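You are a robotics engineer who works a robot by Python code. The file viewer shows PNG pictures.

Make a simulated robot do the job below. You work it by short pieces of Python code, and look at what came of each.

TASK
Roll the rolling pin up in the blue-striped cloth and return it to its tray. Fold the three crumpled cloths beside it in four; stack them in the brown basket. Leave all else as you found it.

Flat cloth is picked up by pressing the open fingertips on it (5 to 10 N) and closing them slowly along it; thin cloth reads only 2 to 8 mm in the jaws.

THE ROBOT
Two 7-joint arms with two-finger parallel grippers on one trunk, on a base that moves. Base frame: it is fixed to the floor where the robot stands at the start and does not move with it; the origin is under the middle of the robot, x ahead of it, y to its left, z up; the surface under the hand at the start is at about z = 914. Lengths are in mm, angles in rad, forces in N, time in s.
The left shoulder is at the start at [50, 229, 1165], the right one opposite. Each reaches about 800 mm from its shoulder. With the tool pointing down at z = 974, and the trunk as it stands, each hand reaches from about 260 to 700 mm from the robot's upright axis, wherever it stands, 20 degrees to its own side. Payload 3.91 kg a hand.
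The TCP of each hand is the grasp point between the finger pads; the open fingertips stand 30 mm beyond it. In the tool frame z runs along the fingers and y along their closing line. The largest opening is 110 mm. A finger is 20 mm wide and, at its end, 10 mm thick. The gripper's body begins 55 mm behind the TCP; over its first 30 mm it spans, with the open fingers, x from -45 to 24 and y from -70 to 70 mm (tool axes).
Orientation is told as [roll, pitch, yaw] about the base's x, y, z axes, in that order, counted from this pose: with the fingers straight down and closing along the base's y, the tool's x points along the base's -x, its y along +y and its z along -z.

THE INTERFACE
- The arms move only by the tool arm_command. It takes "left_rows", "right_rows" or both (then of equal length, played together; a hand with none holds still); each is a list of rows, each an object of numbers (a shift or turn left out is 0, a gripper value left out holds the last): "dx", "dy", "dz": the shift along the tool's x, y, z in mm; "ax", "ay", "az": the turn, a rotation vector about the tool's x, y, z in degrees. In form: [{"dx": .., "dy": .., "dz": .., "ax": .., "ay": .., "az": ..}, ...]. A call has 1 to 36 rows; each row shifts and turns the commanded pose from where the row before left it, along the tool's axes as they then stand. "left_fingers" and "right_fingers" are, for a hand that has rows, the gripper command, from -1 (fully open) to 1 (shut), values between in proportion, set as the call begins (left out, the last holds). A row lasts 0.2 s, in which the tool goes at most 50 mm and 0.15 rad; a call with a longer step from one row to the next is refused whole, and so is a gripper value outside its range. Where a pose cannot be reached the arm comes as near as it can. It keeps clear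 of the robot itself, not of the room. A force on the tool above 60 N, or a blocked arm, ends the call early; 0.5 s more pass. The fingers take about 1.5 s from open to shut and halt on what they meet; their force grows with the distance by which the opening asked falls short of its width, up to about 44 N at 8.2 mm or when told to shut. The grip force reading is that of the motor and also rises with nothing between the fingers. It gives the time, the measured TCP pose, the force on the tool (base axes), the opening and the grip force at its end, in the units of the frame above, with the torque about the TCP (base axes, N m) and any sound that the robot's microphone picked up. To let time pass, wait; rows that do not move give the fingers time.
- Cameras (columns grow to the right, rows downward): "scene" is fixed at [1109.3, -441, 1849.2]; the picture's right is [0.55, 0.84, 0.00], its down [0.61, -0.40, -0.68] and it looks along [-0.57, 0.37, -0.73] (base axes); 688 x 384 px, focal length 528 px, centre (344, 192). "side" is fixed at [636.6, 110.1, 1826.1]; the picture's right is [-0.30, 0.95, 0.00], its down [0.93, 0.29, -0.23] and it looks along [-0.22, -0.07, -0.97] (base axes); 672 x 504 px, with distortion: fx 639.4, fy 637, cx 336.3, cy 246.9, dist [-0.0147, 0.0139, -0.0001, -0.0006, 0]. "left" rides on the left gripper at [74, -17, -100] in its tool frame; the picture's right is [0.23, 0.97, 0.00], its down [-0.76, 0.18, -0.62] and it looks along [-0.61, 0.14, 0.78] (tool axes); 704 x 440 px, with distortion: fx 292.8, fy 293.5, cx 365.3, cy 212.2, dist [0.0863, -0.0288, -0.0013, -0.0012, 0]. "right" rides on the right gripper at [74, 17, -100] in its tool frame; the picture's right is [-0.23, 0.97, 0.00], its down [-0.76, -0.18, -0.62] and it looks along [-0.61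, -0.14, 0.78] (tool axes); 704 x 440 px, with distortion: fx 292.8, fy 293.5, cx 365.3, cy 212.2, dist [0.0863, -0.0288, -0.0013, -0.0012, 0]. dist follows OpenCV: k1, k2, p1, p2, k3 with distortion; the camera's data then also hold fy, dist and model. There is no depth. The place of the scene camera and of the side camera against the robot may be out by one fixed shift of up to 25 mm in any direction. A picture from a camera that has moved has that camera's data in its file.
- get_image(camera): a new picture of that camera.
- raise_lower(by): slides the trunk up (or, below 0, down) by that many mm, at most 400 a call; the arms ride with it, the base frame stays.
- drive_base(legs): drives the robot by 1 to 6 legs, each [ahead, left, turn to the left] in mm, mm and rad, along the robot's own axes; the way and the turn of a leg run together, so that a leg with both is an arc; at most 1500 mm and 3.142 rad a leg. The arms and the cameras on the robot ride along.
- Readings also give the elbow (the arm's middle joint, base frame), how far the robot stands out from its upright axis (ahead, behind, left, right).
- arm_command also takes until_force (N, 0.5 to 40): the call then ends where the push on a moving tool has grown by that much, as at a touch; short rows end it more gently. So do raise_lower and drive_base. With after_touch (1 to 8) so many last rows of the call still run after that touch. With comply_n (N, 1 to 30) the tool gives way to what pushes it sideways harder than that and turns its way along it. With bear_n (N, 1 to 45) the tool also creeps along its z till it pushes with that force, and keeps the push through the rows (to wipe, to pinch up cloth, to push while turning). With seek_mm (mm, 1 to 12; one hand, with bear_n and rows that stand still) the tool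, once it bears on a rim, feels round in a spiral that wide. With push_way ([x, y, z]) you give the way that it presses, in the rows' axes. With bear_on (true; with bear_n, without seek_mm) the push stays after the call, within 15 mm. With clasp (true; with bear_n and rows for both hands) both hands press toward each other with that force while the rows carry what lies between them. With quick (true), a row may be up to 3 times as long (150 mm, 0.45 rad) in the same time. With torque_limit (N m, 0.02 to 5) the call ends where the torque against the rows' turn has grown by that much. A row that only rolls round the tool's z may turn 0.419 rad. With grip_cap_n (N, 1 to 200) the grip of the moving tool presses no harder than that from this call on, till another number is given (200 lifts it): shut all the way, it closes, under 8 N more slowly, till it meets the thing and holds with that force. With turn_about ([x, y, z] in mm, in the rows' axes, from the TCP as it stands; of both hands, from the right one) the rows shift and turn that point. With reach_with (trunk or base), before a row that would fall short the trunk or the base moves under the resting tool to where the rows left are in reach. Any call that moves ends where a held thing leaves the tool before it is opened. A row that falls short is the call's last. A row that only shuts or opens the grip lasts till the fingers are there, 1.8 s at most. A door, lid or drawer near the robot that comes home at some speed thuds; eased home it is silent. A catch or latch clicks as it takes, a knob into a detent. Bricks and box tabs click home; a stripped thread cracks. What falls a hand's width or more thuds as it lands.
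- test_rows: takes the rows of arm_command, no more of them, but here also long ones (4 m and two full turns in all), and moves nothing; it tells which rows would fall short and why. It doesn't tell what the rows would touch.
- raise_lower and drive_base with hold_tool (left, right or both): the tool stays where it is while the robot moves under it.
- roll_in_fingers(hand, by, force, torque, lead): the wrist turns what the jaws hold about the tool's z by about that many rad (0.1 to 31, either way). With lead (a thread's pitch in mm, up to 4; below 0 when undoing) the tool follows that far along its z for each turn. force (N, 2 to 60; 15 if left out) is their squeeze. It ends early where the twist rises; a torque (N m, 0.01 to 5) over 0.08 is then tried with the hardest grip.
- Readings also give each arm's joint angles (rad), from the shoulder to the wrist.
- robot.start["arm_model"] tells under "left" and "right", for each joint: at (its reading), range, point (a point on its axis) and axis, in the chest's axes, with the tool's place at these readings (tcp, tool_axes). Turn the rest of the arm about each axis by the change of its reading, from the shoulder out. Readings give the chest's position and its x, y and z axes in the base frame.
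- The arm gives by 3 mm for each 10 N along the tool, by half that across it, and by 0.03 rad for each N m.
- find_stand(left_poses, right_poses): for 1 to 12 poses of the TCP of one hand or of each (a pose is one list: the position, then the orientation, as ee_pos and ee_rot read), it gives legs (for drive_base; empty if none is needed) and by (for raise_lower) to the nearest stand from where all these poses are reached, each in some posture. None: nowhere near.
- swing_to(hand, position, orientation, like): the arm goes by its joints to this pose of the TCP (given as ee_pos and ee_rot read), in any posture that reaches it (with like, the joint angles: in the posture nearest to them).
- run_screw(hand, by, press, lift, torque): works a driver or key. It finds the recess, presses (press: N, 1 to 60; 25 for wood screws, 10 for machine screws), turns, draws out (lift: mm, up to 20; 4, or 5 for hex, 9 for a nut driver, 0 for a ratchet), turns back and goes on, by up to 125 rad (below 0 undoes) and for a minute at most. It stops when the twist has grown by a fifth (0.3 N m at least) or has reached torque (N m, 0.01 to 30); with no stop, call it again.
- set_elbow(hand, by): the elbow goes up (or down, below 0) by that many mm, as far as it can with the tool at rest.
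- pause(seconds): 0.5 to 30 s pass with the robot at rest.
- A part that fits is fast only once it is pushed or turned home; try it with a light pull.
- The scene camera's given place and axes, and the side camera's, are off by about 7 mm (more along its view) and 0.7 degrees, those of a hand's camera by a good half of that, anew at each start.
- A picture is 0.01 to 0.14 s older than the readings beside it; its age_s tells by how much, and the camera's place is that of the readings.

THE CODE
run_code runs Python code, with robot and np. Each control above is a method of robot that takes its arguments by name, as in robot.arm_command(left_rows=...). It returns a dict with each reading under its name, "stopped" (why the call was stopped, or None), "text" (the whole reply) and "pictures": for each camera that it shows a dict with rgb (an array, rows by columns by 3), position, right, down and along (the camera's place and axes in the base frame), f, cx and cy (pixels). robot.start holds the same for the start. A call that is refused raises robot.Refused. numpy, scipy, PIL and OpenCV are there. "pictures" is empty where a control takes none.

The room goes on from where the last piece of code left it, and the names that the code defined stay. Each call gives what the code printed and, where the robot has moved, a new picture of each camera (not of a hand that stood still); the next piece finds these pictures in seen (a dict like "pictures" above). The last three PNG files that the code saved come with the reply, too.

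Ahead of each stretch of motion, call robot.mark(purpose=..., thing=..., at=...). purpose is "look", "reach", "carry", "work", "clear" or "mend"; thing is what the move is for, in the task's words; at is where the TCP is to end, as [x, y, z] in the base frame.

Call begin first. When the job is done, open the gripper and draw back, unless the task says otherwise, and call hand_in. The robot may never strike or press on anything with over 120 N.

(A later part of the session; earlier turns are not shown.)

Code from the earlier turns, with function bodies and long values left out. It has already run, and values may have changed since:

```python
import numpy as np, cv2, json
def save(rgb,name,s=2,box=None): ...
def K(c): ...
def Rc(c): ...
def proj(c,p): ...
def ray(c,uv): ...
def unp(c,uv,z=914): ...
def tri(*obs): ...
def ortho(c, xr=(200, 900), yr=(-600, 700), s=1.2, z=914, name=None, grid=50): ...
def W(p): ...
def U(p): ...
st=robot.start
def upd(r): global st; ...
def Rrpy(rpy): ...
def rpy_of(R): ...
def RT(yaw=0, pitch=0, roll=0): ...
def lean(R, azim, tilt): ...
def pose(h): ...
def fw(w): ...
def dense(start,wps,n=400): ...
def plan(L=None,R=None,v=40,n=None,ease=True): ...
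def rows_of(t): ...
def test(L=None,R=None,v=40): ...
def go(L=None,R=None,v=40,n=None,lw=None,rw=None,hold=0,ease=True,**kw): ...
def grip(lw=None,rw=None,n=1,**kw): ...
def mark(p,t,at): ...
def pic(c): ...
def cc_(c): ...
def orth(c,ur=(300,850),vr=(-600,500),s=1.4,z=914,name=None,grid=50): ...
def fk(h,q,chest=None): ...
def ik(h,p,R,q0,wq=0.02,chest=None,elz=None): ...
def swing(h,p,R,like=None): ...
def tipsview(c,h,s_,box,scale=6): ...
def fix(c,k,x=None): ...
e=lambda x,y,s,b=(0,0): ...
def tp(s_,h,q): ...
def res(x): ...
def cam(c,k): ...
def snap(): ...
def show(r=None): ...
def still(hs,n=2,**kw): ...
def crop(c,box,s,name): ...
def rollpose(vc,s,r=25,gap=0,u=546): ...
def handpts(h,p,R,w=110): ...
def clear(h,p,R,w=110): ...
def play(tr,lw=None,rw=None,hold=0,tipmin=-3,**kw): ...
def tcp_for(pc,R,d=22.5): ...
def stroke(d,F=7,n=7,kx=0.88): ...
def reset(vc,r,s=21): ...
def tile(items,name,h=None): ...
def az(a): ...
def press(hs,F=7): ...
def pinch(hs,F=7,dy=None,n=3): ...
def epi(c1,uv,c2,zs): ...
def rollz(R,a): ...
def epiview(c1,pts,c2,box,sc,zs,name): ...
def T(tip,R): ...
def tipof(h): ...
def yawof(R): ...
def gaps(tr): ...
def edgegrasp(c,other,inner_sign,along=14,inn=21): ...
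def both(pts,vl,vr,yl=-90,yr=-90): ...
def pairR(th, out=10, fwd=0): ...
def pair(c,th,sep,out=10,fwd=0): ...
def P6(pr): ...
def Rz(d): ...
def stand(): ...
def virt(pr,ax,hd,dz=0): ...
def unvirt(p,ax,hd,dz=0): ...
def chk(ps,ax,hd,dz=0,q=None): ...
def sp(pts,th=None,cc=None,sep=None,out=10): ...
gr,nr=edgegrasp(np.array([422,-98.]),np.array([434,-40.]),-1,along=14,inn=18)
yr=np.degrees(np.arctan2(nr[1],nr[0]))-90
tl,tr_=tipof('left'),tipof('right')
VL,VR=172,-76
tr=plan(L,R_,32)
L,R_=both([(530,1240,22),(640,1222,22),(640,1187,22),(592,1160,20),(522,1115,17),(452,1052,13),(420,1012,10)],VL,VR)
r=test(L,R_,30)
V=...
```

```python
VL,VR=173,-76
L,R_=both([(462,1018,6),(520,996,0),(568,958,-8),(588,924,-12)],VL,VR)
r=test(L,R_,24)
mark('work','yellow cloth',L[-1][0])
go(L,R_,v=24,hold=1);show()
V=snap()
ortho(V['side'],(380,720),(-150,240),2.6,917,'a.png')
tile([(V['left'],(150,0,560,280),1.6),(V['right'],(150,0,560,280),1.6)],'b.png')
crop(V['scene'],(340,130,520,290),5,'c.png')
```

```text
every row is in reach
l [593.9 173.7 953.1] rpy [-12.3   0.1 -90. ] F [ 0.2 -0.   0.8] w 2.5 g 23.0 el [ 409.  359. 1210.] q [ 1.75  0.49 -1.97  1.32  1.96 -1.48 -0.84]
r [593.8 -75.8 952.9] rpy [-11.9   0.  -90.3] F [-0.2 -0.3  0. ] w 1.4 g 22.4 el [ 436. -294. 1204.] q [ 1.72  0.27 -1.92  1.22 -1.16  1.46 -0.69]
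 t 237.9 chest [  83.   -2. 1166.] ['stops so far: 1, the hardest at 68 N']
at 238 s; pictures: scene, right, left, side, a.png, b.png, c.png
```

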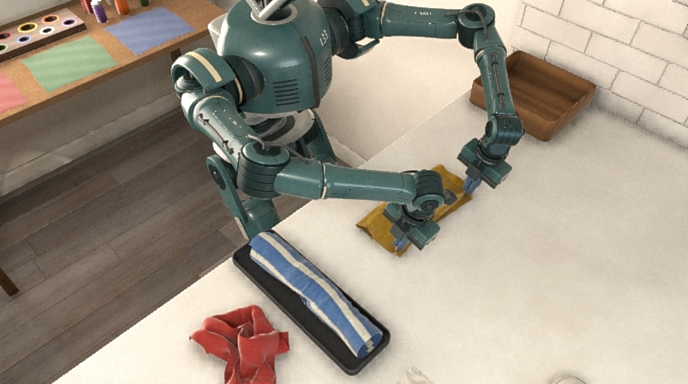

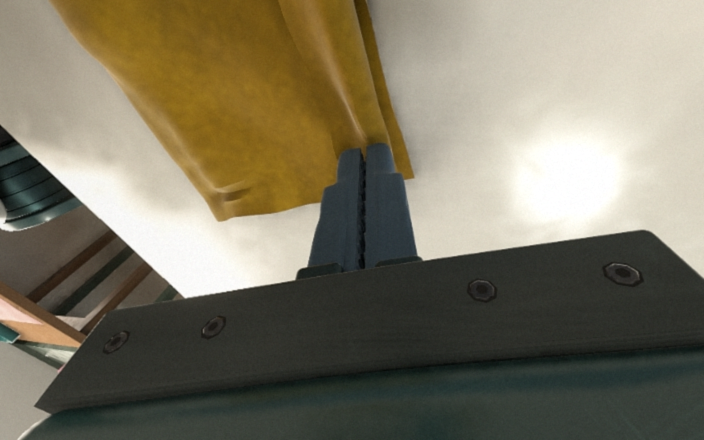

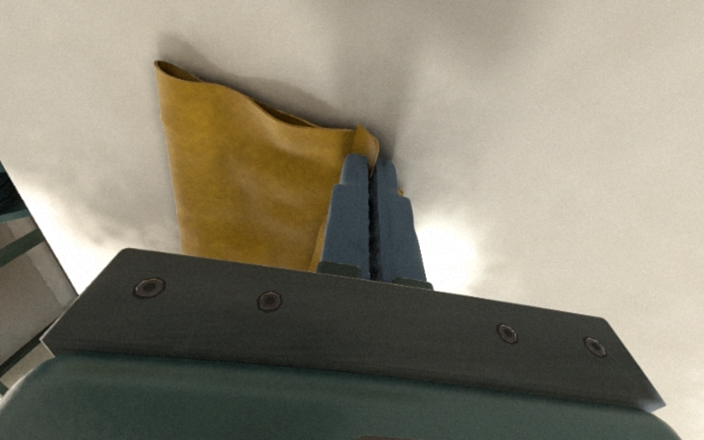

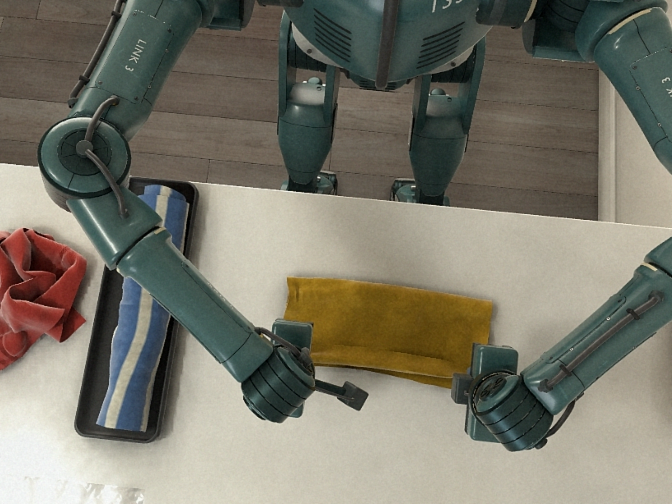

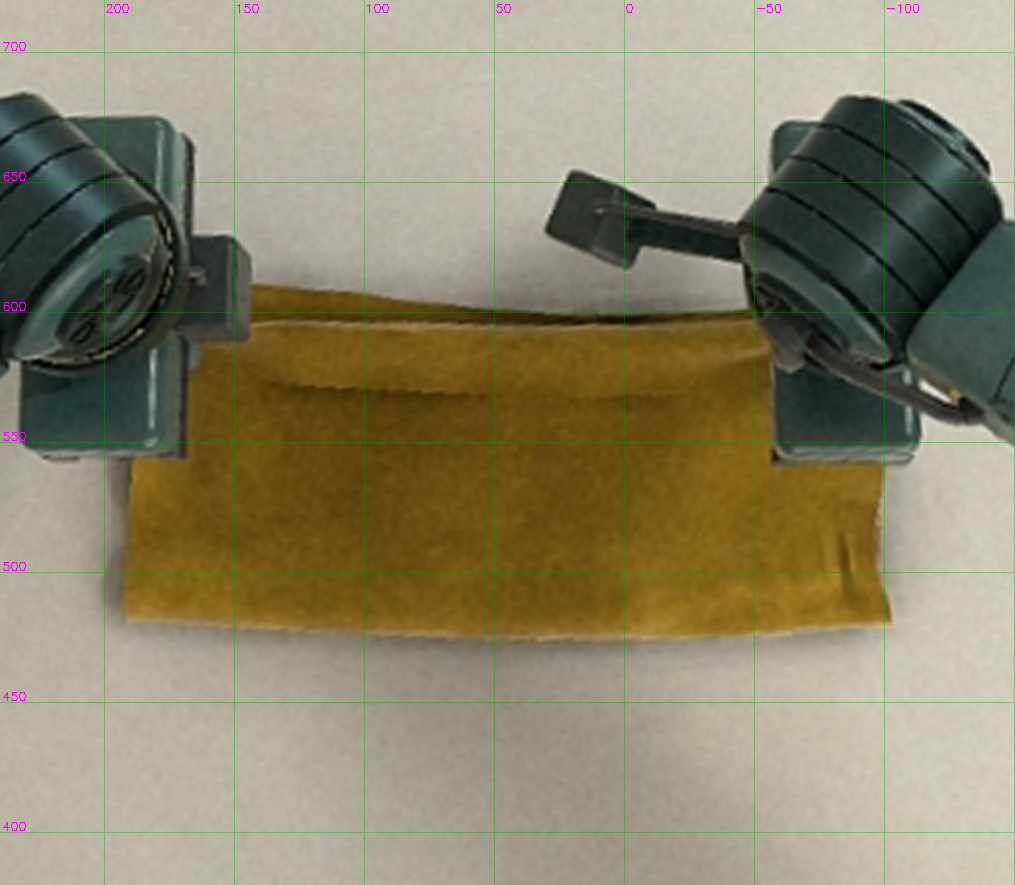

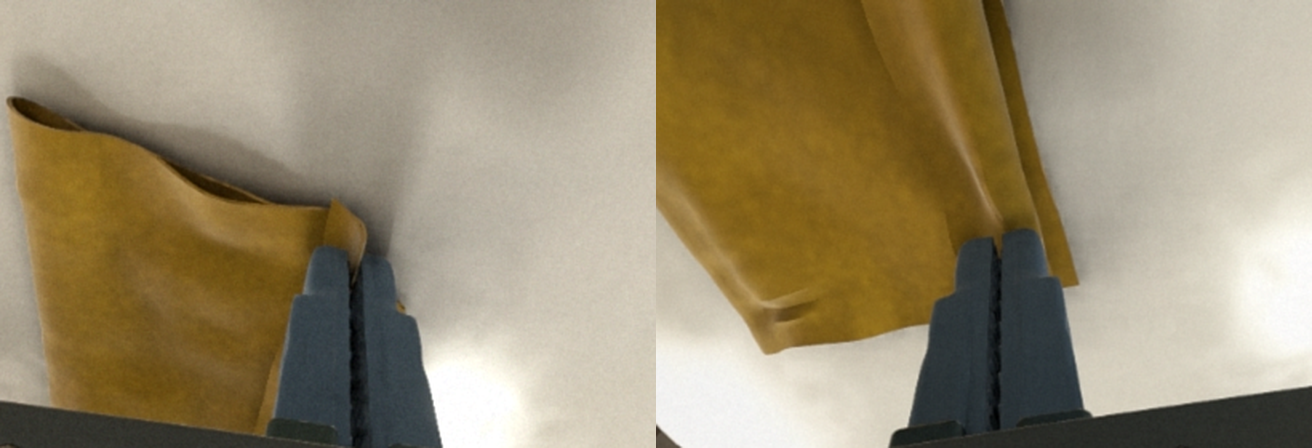

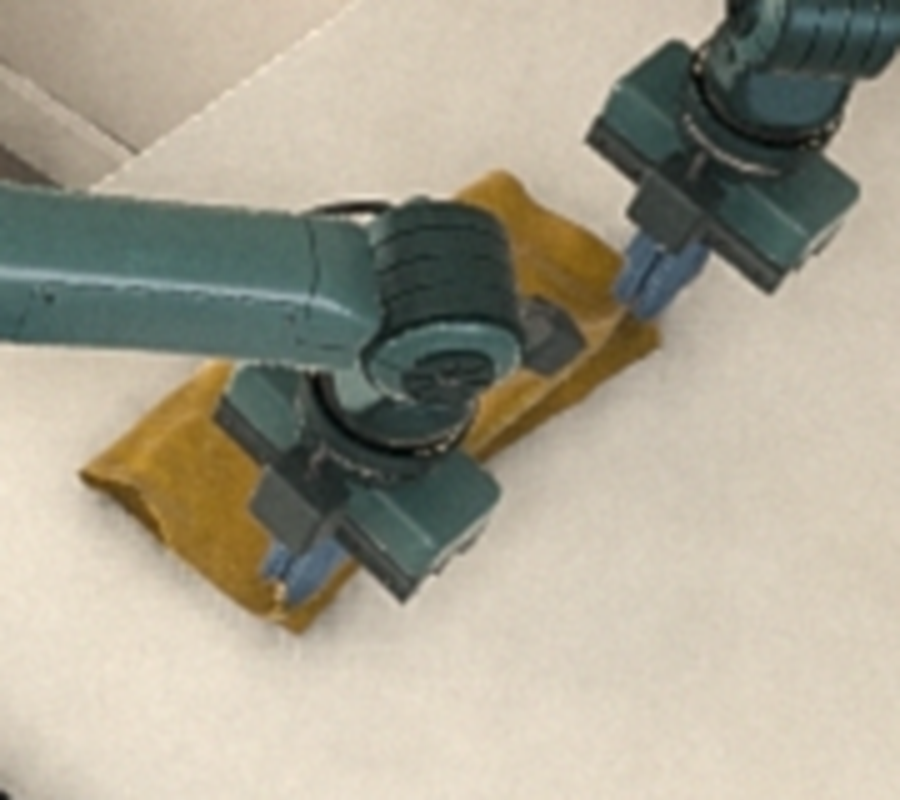

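```python
L,R_=both([(577,926,-12)],VL,VR)
mark('clear','yellow cloth',L[-1][0]+[10,0,50])
go(L,R_,n=2)
grip(lw=34,rw=34)
L,R_=both([(586,945,-10),(590,985,-5)],VL,VR)
go(L,R_,v=25,hold=1);show()
V=snap()
ortho(V['side'],(420,680),(-150,240),2.6,917,'a.png')
tile([(V['left'],(150,0,560,280),1.6),(V['right'],(150,0,560,280),1.6)],'b.png')
crop(V['scene'],(340,130,520,290),5,'c.png')
```

```text
l [ 592.7  173.4 1015. ] rpy [ -4.9   0.5 -89.9] F [ 0.   0.  -0.1] w 34.5 g 0.0 el [ 392.  376. 1247.] q [ 1.89  0.55 -1.95  1.45  1.93 -1.48 -0.76]
r [ 592.6  -76.2 1014.7] rpy [ -4.9   0.1 -90.2] F [-0.  -0.1 -0.2] w 34.5 g 0.1 el [ 424. -310. 1247.] q [ 1.87  0.33 -1.91  1.36 -1.17  1.45 -0.61]
 t 241.2 chest [  83.   -2. 1167.] ['stops so far: 1, the hardest at 68 N']
at 241 s; pictures: scene, right, left, side, a.png, b.png, c.png
```

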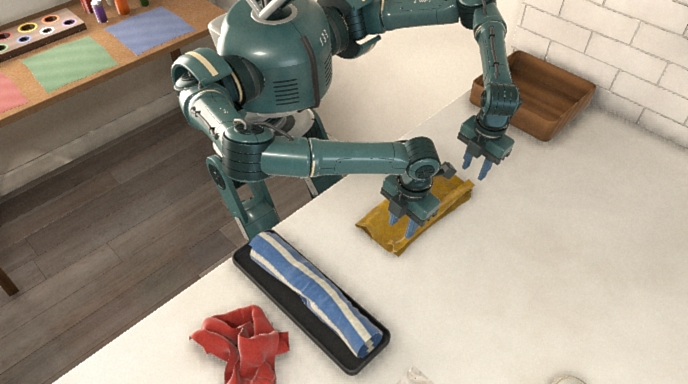

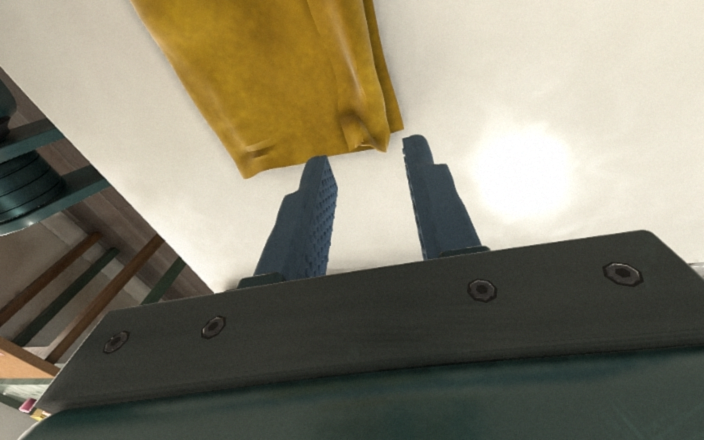

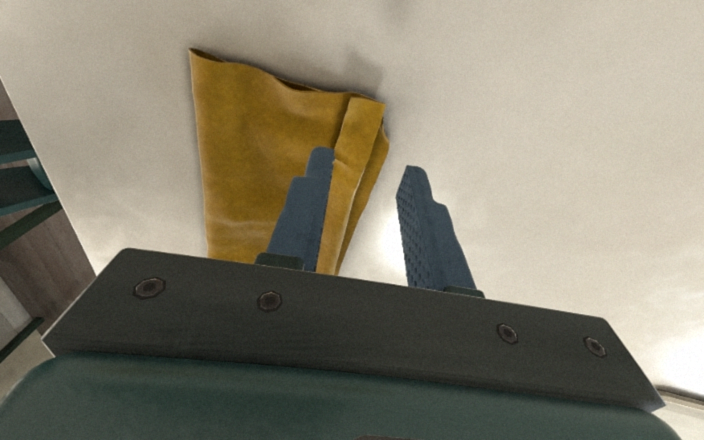

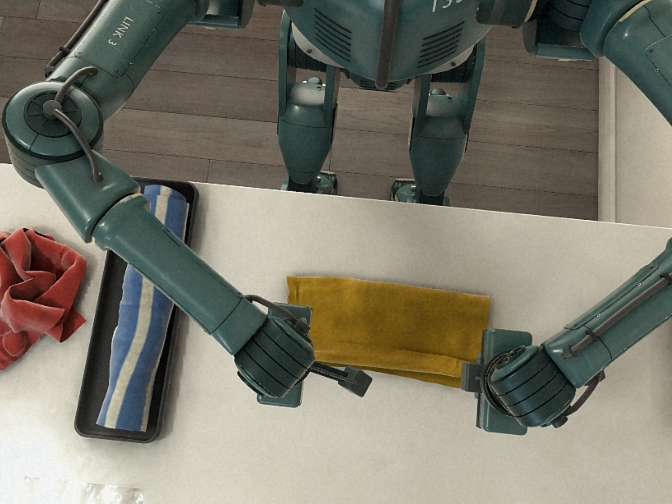

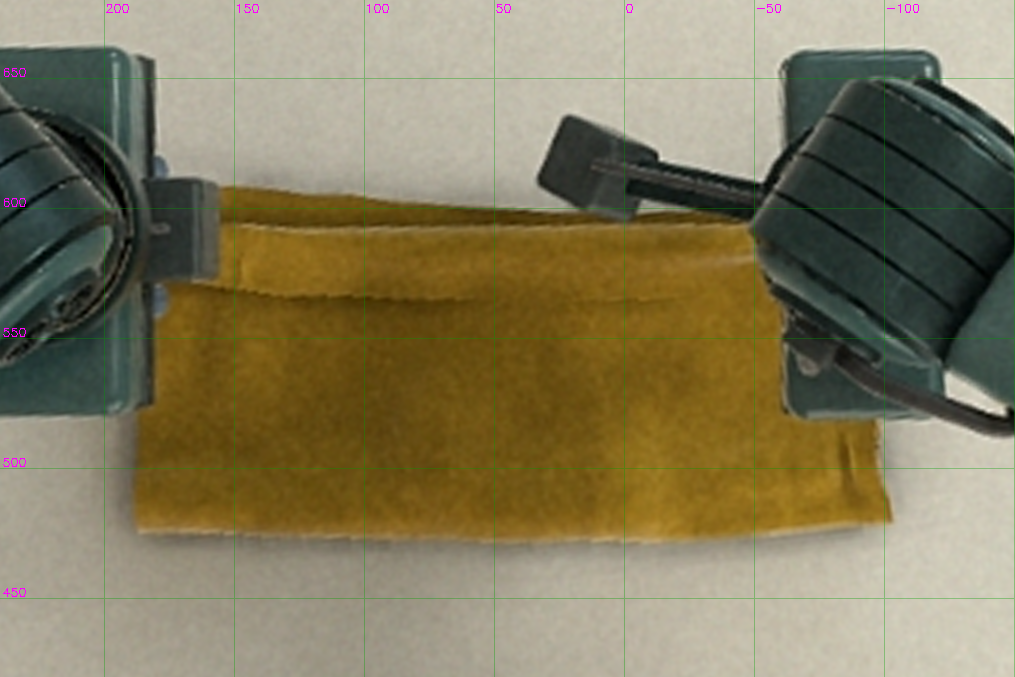

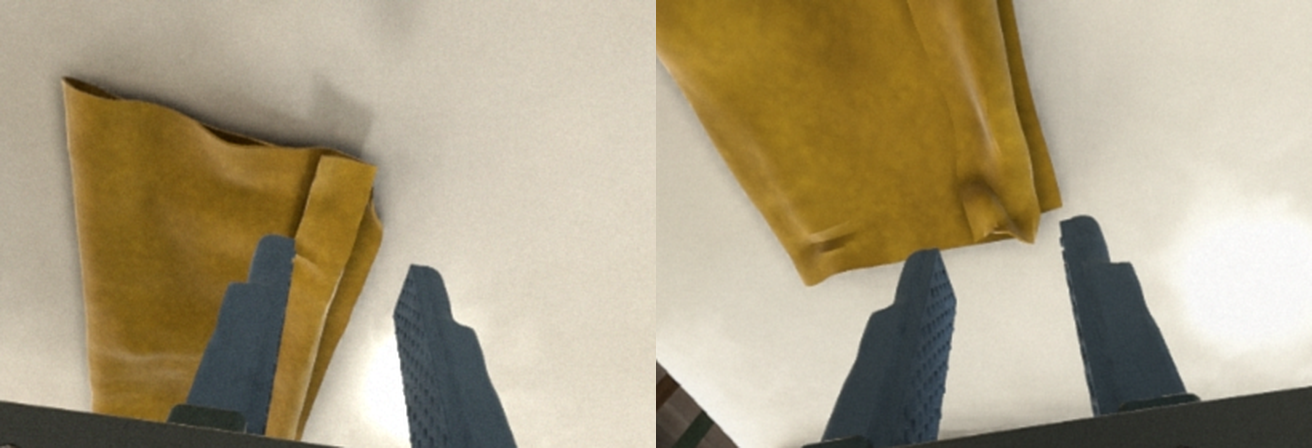

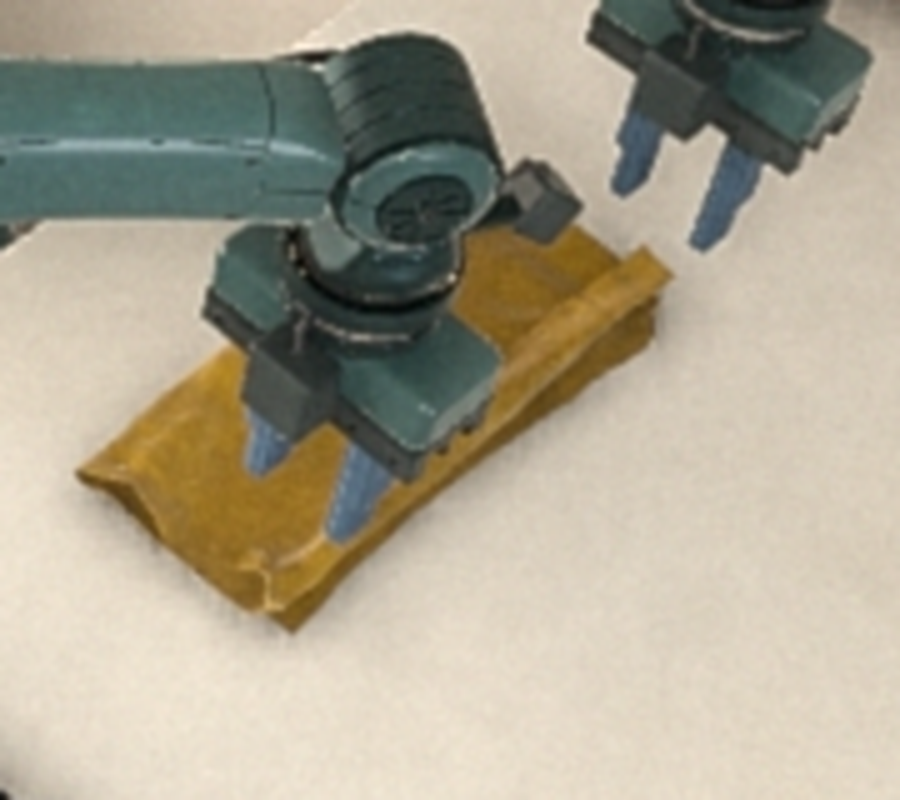

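```python
def cloud(h,p,R):
    cy=-17 if h=='left' else 17;P=[]
    for x in np.linspace(-45,24,6):
        for y in np.linspace(-70,70,9):
            for z in(-55,-85,-110): P.append((x,y,z,0))
    P.append((78,cy,-104,28))
    for z in(-125,-150,-190,-210): P.append((0,0,z,48))
    P=np.array(P,float);return P[:,:3]@R.T+p,P[:,3]
def hh(tr):
    out=[]
    for a,b in zip(tr['left'],tr['right']):
        A_,ra=cloud('left',*a);B_,rb=cloud('right',*b)
        out.append(round(float((np.linalg.norm(A_[:,None]-B_[None],axis=2)-ra[:,None]-rb[None]).min())))
    return out
cm=np.array([534,46,0]);SEP=88
l1,r1=pair(cm+[0,0,965],0,SEP+10,10,0);l2,r2=pair(cm+[0,0,936],0,SEP,10,0)
L=[T((510,150,990),lean(RT(-35),0,6)),T((482,85,980),lean(RT(-5),0,10)),l1,l2]
R_=[T((598,-55,990),lean(RT(-145),180,6)),T((590,5,980),lean(RT(-175),180,10)),r1,r2]
tr=plan(L,R_,40);print(hh(tr));r=test(L,R_,40)
if min(hh(tr))>15:
    mark('reach','yellow cloth',l2[0])
    play(tr,lw=66,rw=66);show()
    V=snap()
    tile([(V['left'],(150,0,560,280),1.6),(V['right'],(150,0,560,280),1.6)],'b.png')
    ortho(V['side'],(420,680),(-150,240),2.6,917,'a.png')
```

```text
[97, 99, 105, 115, 125, 125, 116, 109, 104, 98, 87, 68, 51, 45, 44, 40, 34, 29]
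every row is in reach
l [484.5  45.2 965.8] rpy [ 0.1 -9.7 -0. ] F [0.  0.  0.4] w 66.6 g 0.1 el [ 406.  312. 1284.] q [ 2.    0.32 -2.08  1.97  1.66 -1.09  1.56]
r [583.5  46.  965.1] rpy [  0.1 -10.  179.8] F [-0.2 -0.1  0.2] w 66.4 g 0.1 el [ 436. -183. 1226.] q [ 1.8  -0.09 -2.06  0.99 -0.94  1.4   0.94]
 t 244.9 chest [  83.   -2. 1167.] ['stops so far: 1, the hardest at 68 N']
at 245 s; pictures: scene, right, left, side, b.png, a.png
```

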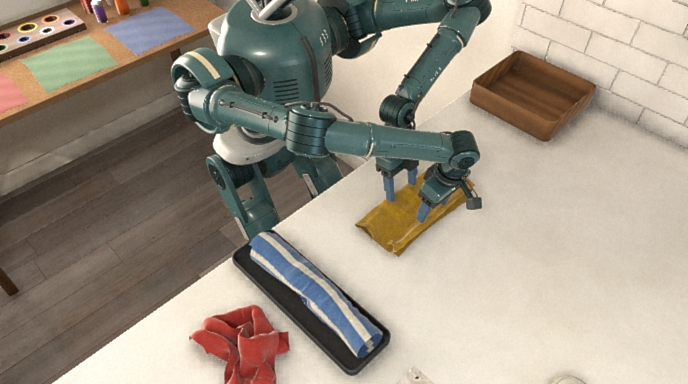

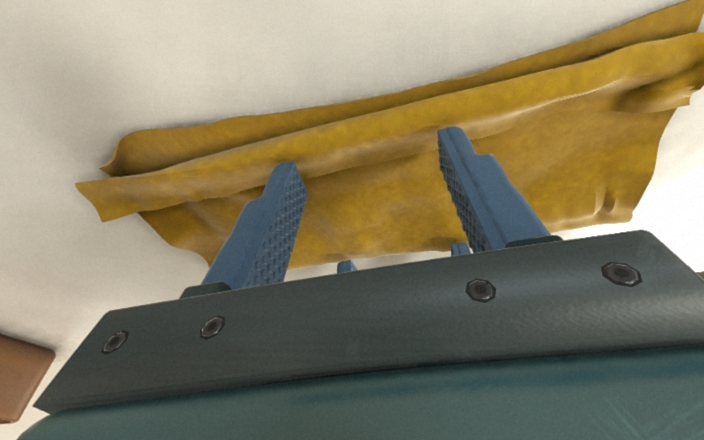

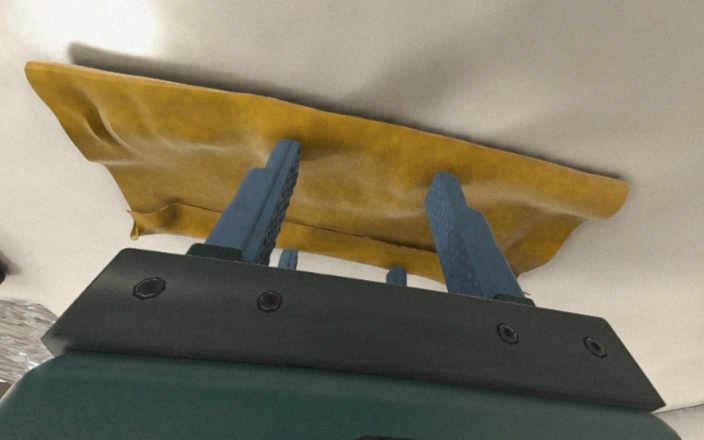

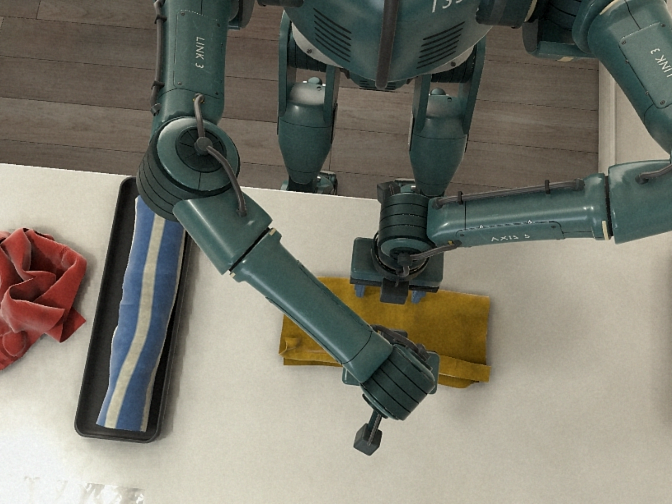

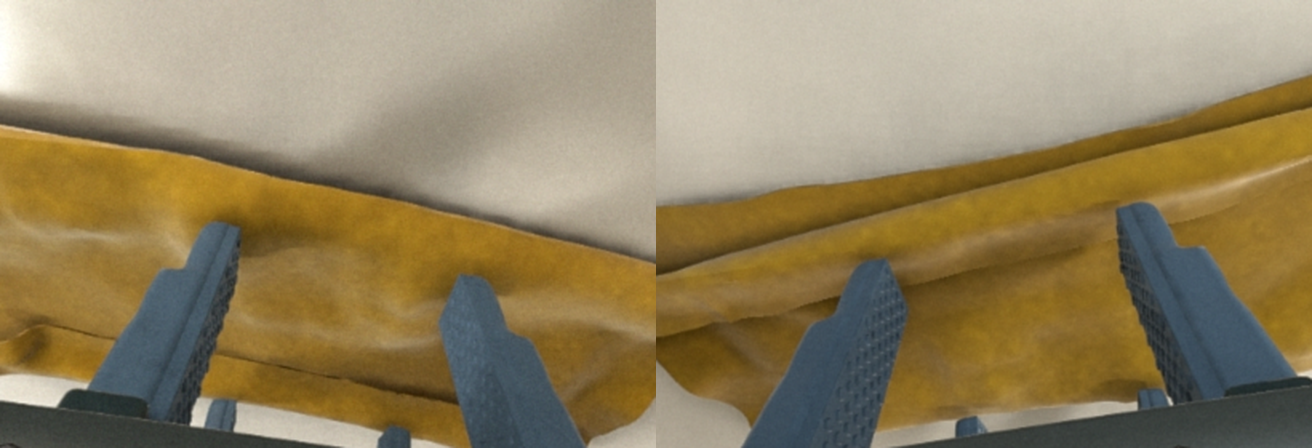

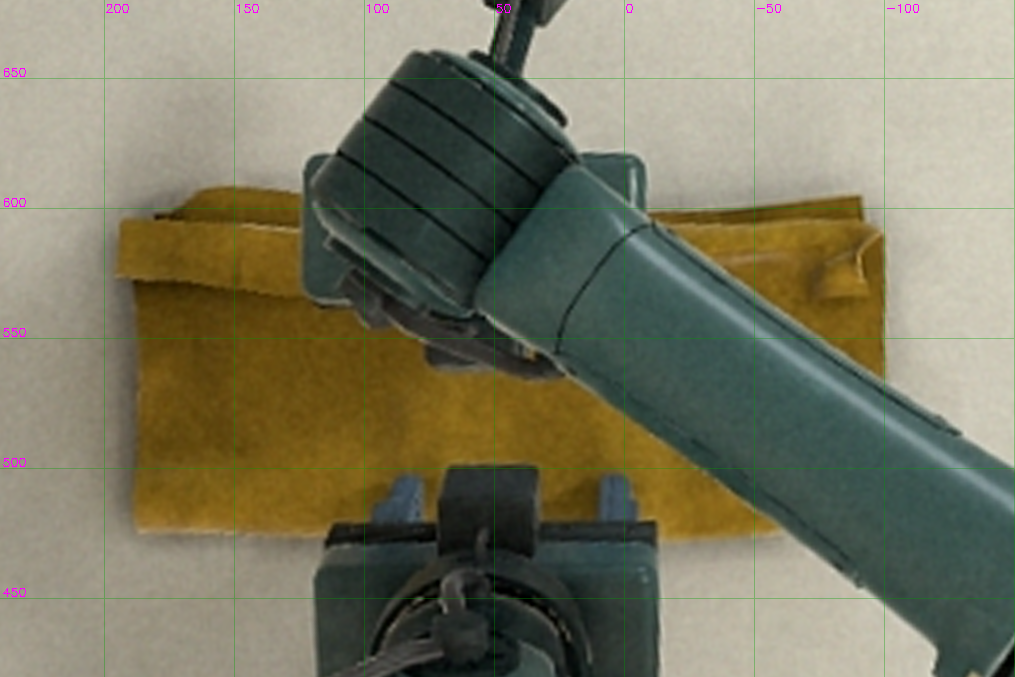

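```python
SEP=94;cm=np.array([536.5,45.5,0])
l2,r2=pair(cm+[0,0,922],0,SEP,7,0)
mark('reach','yellow cloth',l2[0])
go([l2],[r2],n=3)
pinch(['left','right'],8,n=5)
V=snap()
tile([(V['left'],(200,0,560,280),1.8),(V['right'],(160,0,520,280),1.8)],'a.png')
tl,tr_=tipof('left'),tipof('right');c1=(tl+tr_)/2;print(tl,tr_)
SEP=float(np.linalg.norm(tl-tr_))
l3,r3=pair(c1+[0,0,75],0,SEP,8,0)
mark('work','yellow cloth',l3[0])
go([l3],[r3],v=20);show()
V=snap()
tile([(V['left'],(200,0,560,280),1.8),(V['right'],(160,0,520,280),1.8)],'b.png')
crop(V['scene'],(340,130,520,290),5,'c.png')
```

```text
l [486.4  44.9 946.8] rpy [ 0.3 -7.  -0.1] F [-0.8  0.5  7. ] w 65.8 g 0.4 el [ 414.  309. 1268.] q [ 1.95  0.31 -2.09  1.92  1.67 -1.09  1.52]
r [585.9  45.5 947.5] rpy [  -0.3   -6.6 -179.8] F [0.7 0.2 7.7] w 66.4 g 0.7 el [ 437. -186. 1222.] q [ 1.78 -0.08 -2.08  1.04 -1.    1.31  0.96]
 t 247.9 chest [  82.   -2. 1167.] ['stops so far: 1, the hardest at 68 N']
l [486.5  44.8 946.7] rpy [-0.1 -7.4 -0.1] F [-0.8 -0.   8.8] w 4.2 g 23.1 el [ 413.  310. 1267.] q [ 1.94  0.32 -2.08  1.93  1.65 -1.09  1.52]
r [585.2  45.5 947.5] rpy [  -0.2   -6.6 -180. ] F [-0.3 -1.3  7.8] w 5.7 g 23.2 el [ 437. -186. 1223.] q [ 1.78 -0.08 -2.08  1.04 -1.    1.31  0.97]
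 t 252.7 chest [  82.   -2. 1167.] ['stops so far: 1, the hardest at 68 N']
[490.37654895  44.78419349 916.95320268] [581.78936682  45.62228469 917.69829058]
l [ 487.    46.7 1018.9] rpy [-0.2 -7.9 -0. ] F [ 0.1 -0.2  0. ] w 4.2 g 23.3 el [ 393.  324. 1302.] q [ 2.07  0.37 -1.98  1.94  1.8  -1.2   1.45]
r [ 587.1   45.5 1018.4] rpy [  -0.1   -8.2 -179.6] F [-0.1 -0.2 -0.2] w 5.6 g 22.3 el [ 430. -188. 1254.] q [ 1.88 -0.07 -2.01  1.   -0.93  1.46  0.94]
 t 254.4 chest [  83.   -2. 1167.] ['stops so far: 1, the hardest at 68 N']
at 255 s; pictures: scene, right, left, side, a.png, b.png, c.png
```

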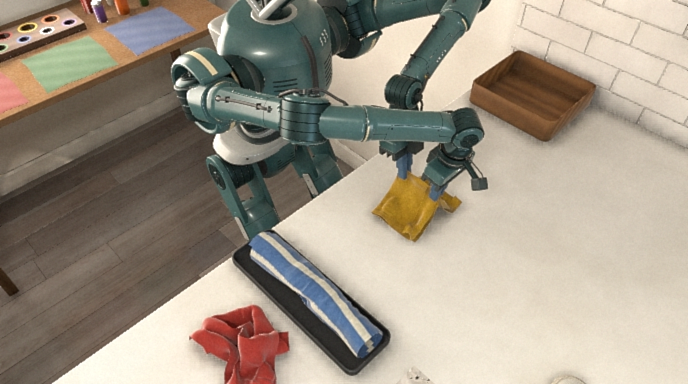

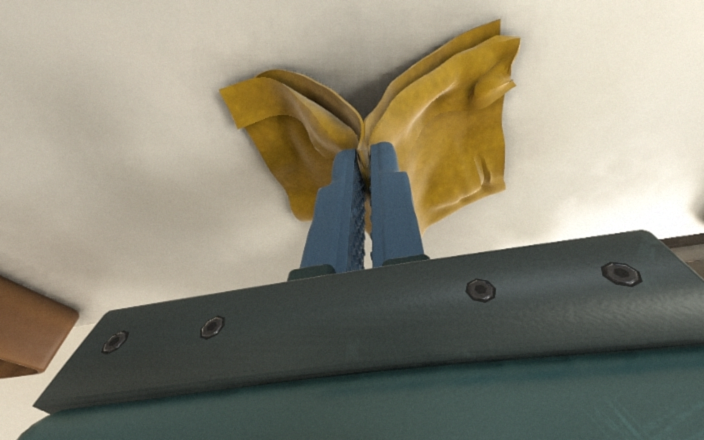

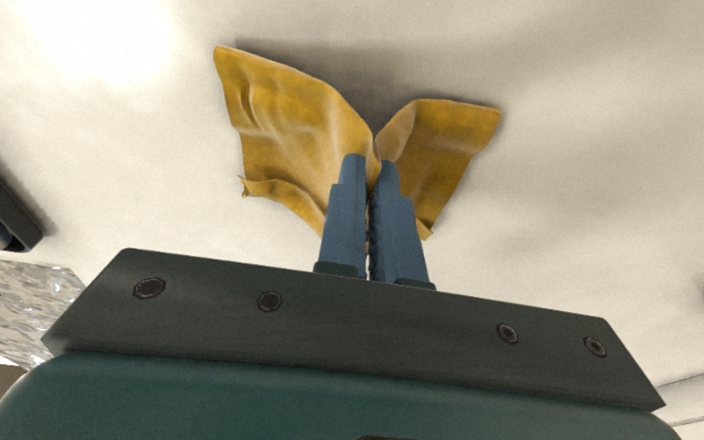

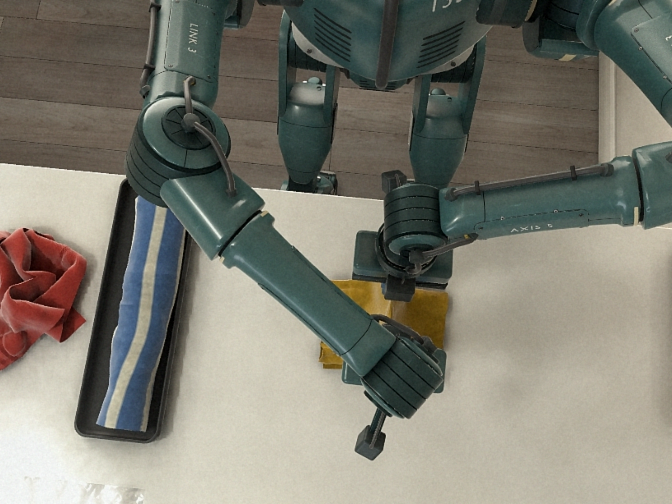

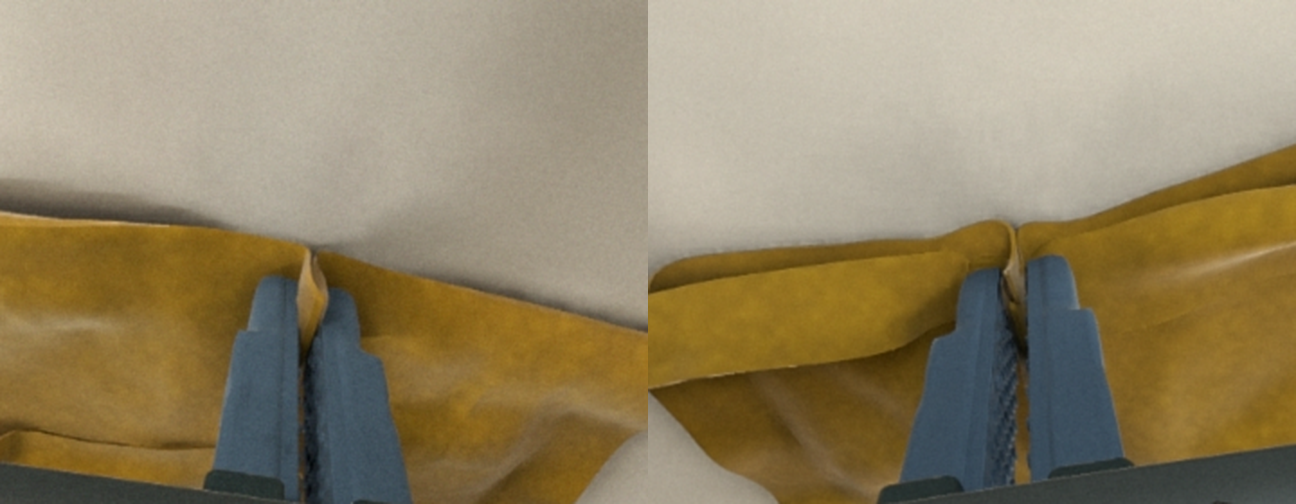

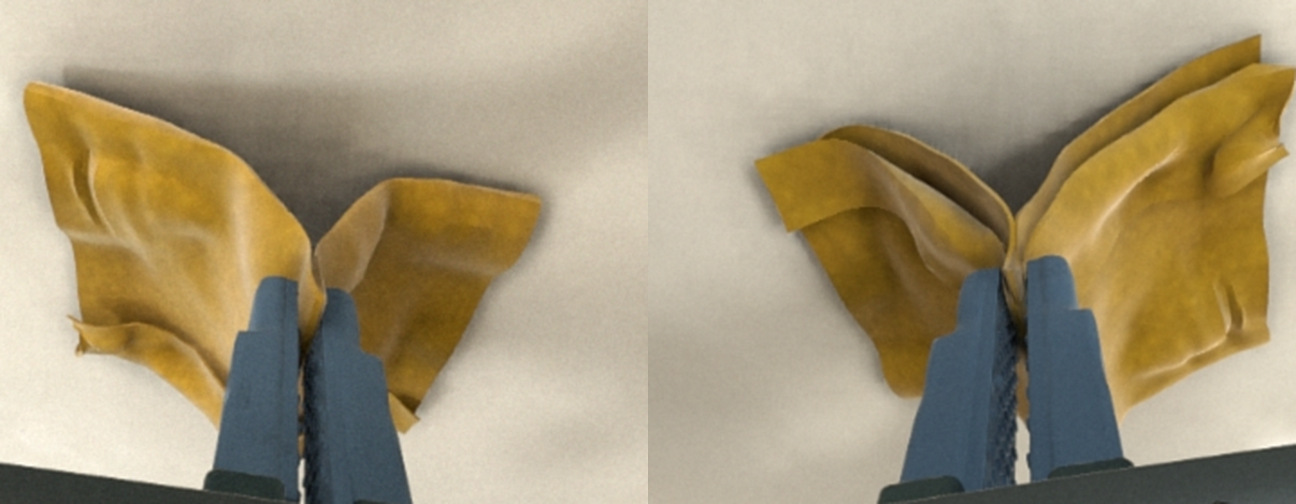

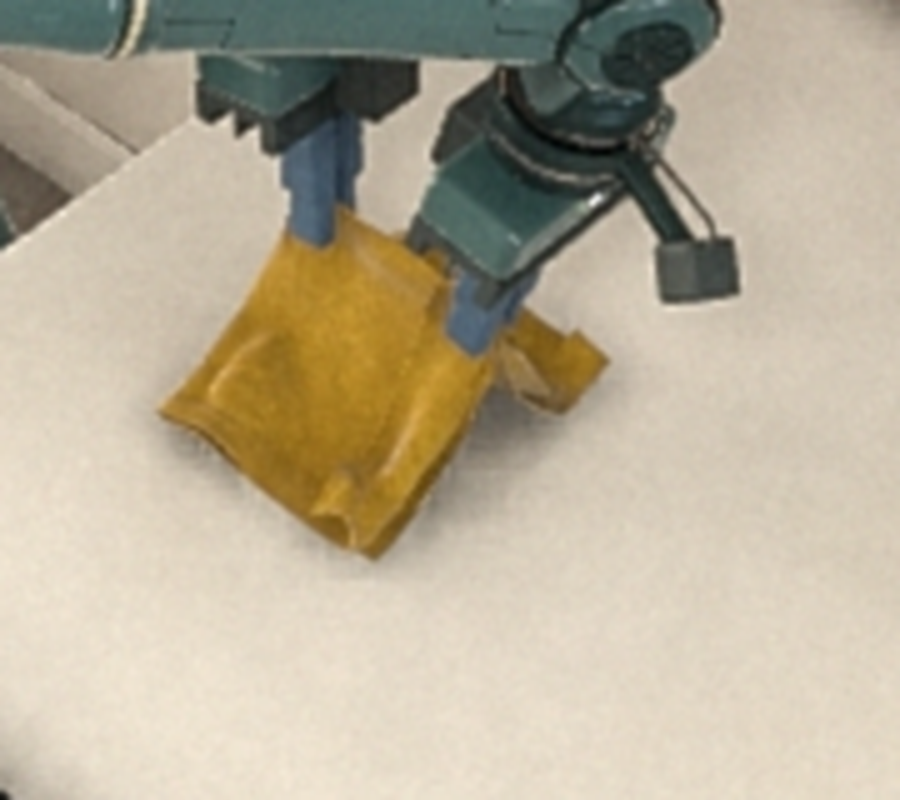

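```python
wp=[pair((542,38,1060),-8,SEP,9,5),pair((555,5,1110),-30,SEP,10,18),pair((565,-40,1135),-49.4,SEP,10,28)]
L=[w[0] for w in wp];R_=[w[1] for w in wp]
tr=plan(L,R_,32);print(hh(tr),gaps(tr));r=test(L,R_,32)
mark('carry','yellow cloth',L[-1][0])
play(tr,hold=2);show()
V=snap()
tile([(V['left'],(180,0,540,280),1.8),(V['right'],(200,0,560,280),1.8)],'b.png')
crop(V['scene'],(330,90,500,250),5,'c.png')
```

```text
[26, 26, 28, 29, 29, 29, 30, 31, 32, 33, 33, 32, 32, 32] [92, 92, 92, 92, 91, 91, 90, 91, 91, 92, 92, 92, 91, 91]
every row is in reach
l [ 521.9  -10.8 1161.2] rpy [ 28.3  -8.8 -54. ] F [ 0.1 -0.   0.1] w 4.2 g 23.3 el [ 370.  249. 1364.] q [ 2.28  0.12 -1.8   1.68  1.76 -1.51  0.56]
r [ 587.5  -87.2 1160.5] rpy [-28.2  -8.8 135.1] F [-0.2  0.1 -0.2] w 5.5 g 21.4 el [ 343. -394. 1330.] q [ 2.27  0.62 -2.03  1.66 -0.92  1.02  1.7 ]
 t 257.9 chest [  83.   -2. 1166.] ['stops so far: 1, the hardest at 68 N']
at 258 s; pictures: scene, right, left, side, b.png, c.png
```

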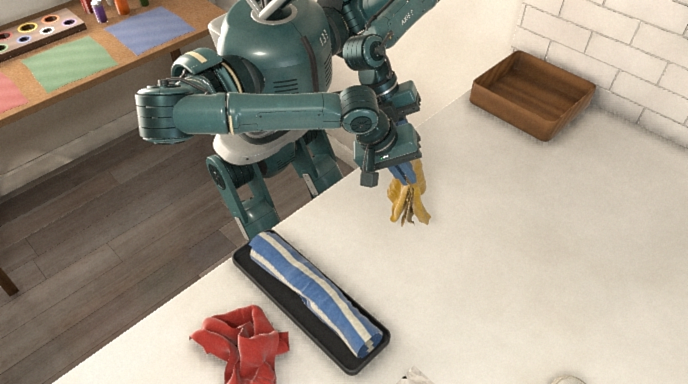

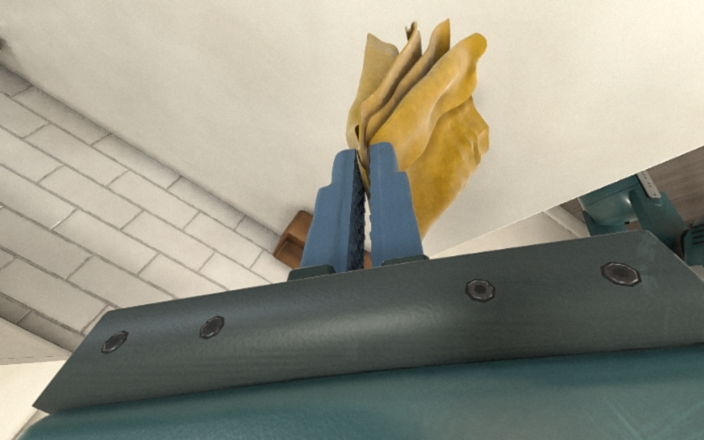

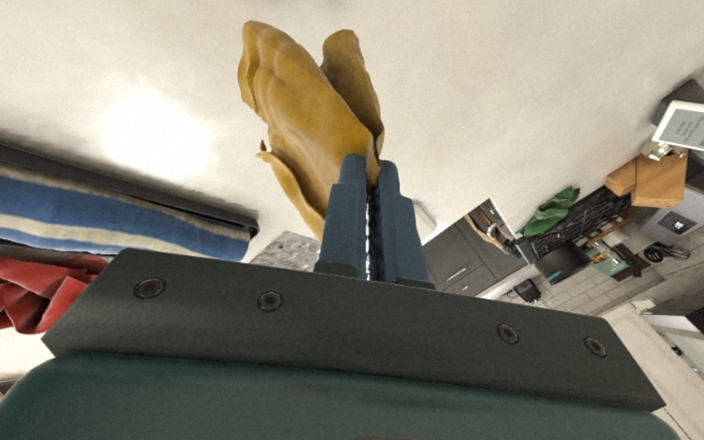

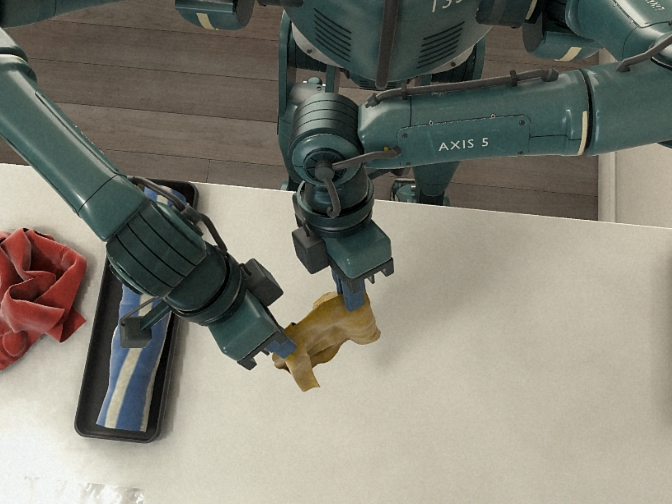

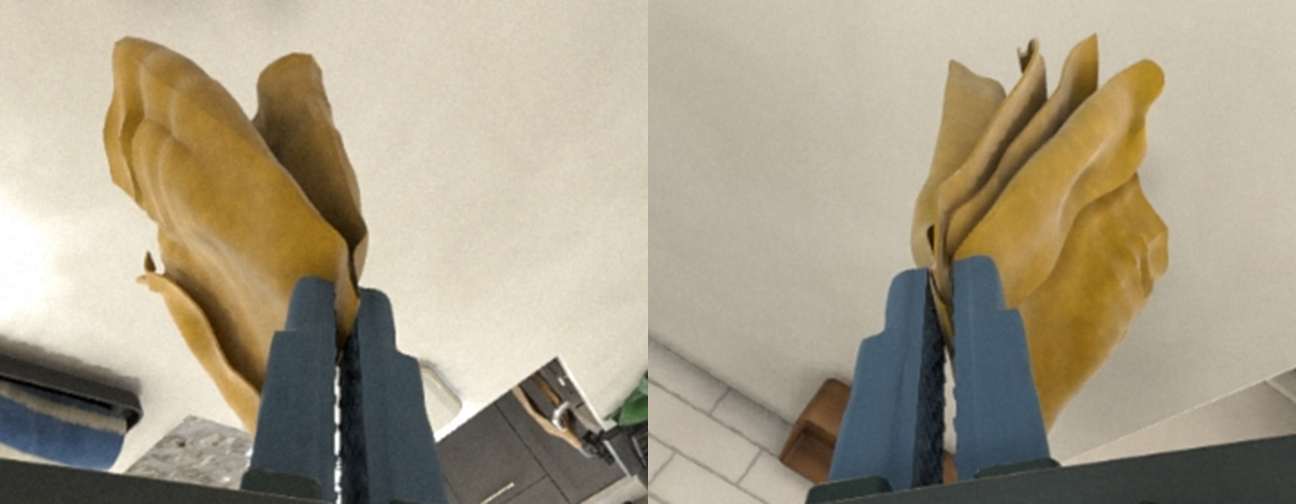

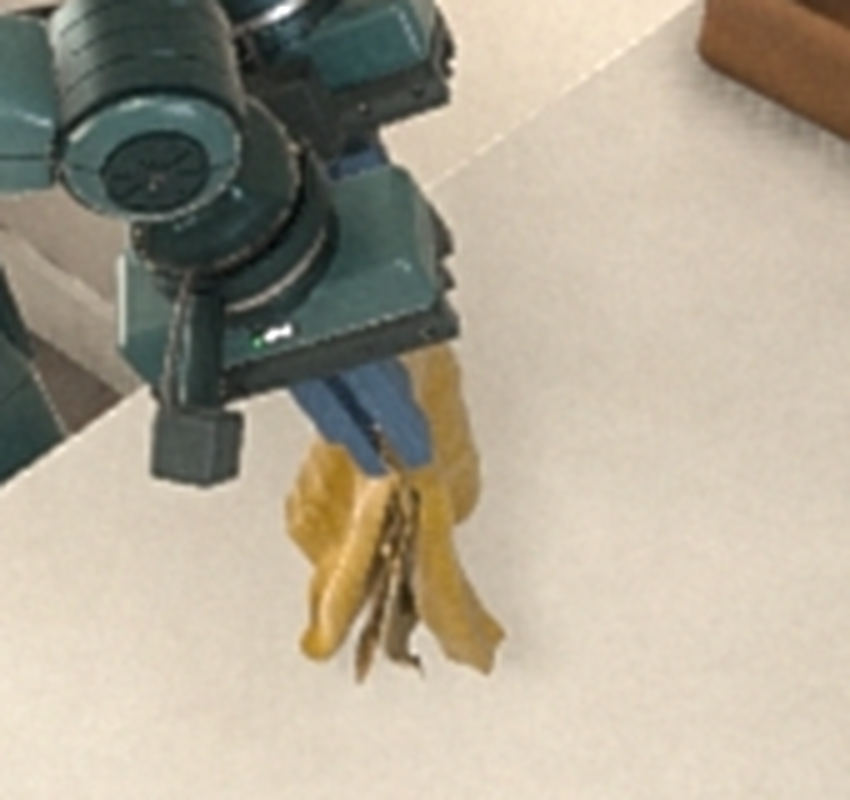

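```python
BP=[(415,1040,15),(455,1020,12),(505,1003,10),(552,984,8),(590,962,6),(612,945,5)]
ps=[pair((499,v_,z_),0,SEP,9,f_) for v_,z_,f_ in BP]
for ax,hd in [((80,215),50),((80,235),45),((90,250),42),((100,215),48)]:
    print(ax,hd);chk([ps[0],ps[2],ps[-1]],ax,hd,0)
    vp=[[virt(x,ax,hd) for x in p_] for p_ in ps]
    test([p_[0] for p_ in vp],[p_[1] for p_ in vp],45)
```

```text
(80, 215) 50
 | l [ 2.08 -0.27 -1.77  1.41  1.82 -1.4   0.73] 0.0 0.0 el [ 181.  533. 1306.] | r [ 2.3   0.98 -2.22  1.87 -1.05  1.18  1.55] 0.0 0.0 el [ 572.   60. 1281.]
 | l [ 1.95 -0.07 -1.86  1.42  1.77 -1.3   0.55] 0.0 0.0 el [ 153.  595. 1276.] | r [ 2.07  0.64 -2.17  1.53 -0.98  1.15  1.53] 0.0 0.0 el [ 568.  174. 1281.]
 | l [ 1.78  0.08 -1.91  1.24  1.75 -1.21  0.25] 0.0 0.0 el [ 128.  638. 1224.] | r [ 1.79  0.22 -2.11  0.89 -0.91  1.28  1.38] 0.0 0.0 el [ 521.  305. 1222.]
every row is in reach
(80, 235) 45
 | l [ 2.1  -0.22 -1.79  1.47  1.83 -1.4   0.82] 0.0 0.0 el [ 199.  554. 1313.] | r [ 2.26  0.9  -2.19  1.84 -1.02  1.16  1.5 ] 0.0 0.0 el [ 560.   61. 1288.]
 | l [ 1.99 -0.   -1.88  1.52  1.77 -1.29  0.66] 0.0 0.0 el [ 170.  620. 1286.] | r [ 2.06  0.56 -2.14  1.51 -0.96  1.15  1.49] 0.0 0.0 el [ 558.  175. 1283.]
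 | l [ 1.82  0.18 -1.95  1.4   1.74 -1.18  0.38] 0.0 0.0 el [ 139.  672. 1236.] | r [ 1.78  0.14 -2.1   0.86 -0.9   1.29  1.35] 0.0 0.0 el [ 511.  306. 1220.]
every row is in reach
(90, 250) 42
 | l [ 2.12 -0.18 -1.79  1.56  1.85 -1.4   0.91] 0.0 0.0 el [ 217.  570. 1320.] | r [ 2.25  0.87 -2.18  1.87 -1.01  1.15  1.5 ] 0.0 0.0 el [ 560.   62. 1292.]
 | l [ 2.01  0.05 -1.89  1.63  1.77 -1.28  0.76] 0.0 0.0 el [ 186.  641. 1294.] | r [ 2.06  0.53 -2.13  1.54 -0.96  1.14  1.49] 0.0 0.0 el [ 560.  176. 1286.]
 | l [ 1.86  0.26 -1.98  1.54  1.72 -1.16  0.48] 0.0 0.0 el [ 150.  697. 1246.] | r [ 1.79  0.11 -2.09  0.91 -0.9   1.27  1.37] 0.0 0.0 el [ 518.  306. 1224.]
every row is in reach
(100, 215) 48
 | l [ 2.11 -0.19 -1.78  1.54  1.82 -1.39  0.81] 0.0 0.0 el [ 195.  548. 1316.] | r [ 2.29  0.91 -2.21  1.9  -1.04  1.14  1.59] 0.0 0.0 el [ 586.   61. 1290.]
 | l [ 1.98  0.02 -1.87  1.56  1.76 -1.28  0.63] 0.0 0.0 el [ 164.  611. 1286.] | r [ 2.07  0.57 -2.16  1.56 -0.97  1.13  1.57] 0.0 0.0 el [ 580.  175. 1287.]
 | l [ 1.82  0.19 -1.94  1.4   1.73 -1.18  0.32] 0.0 0.0 el [ 134.  656. 1234.] | r [ 1.79  0.16 -2.11  0.91 -0.9   1.26  1.41] 0.0 0.0 el [ 530.  303. 1224.]
every row is in reach
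at 258 s; pictures: scene, side
```

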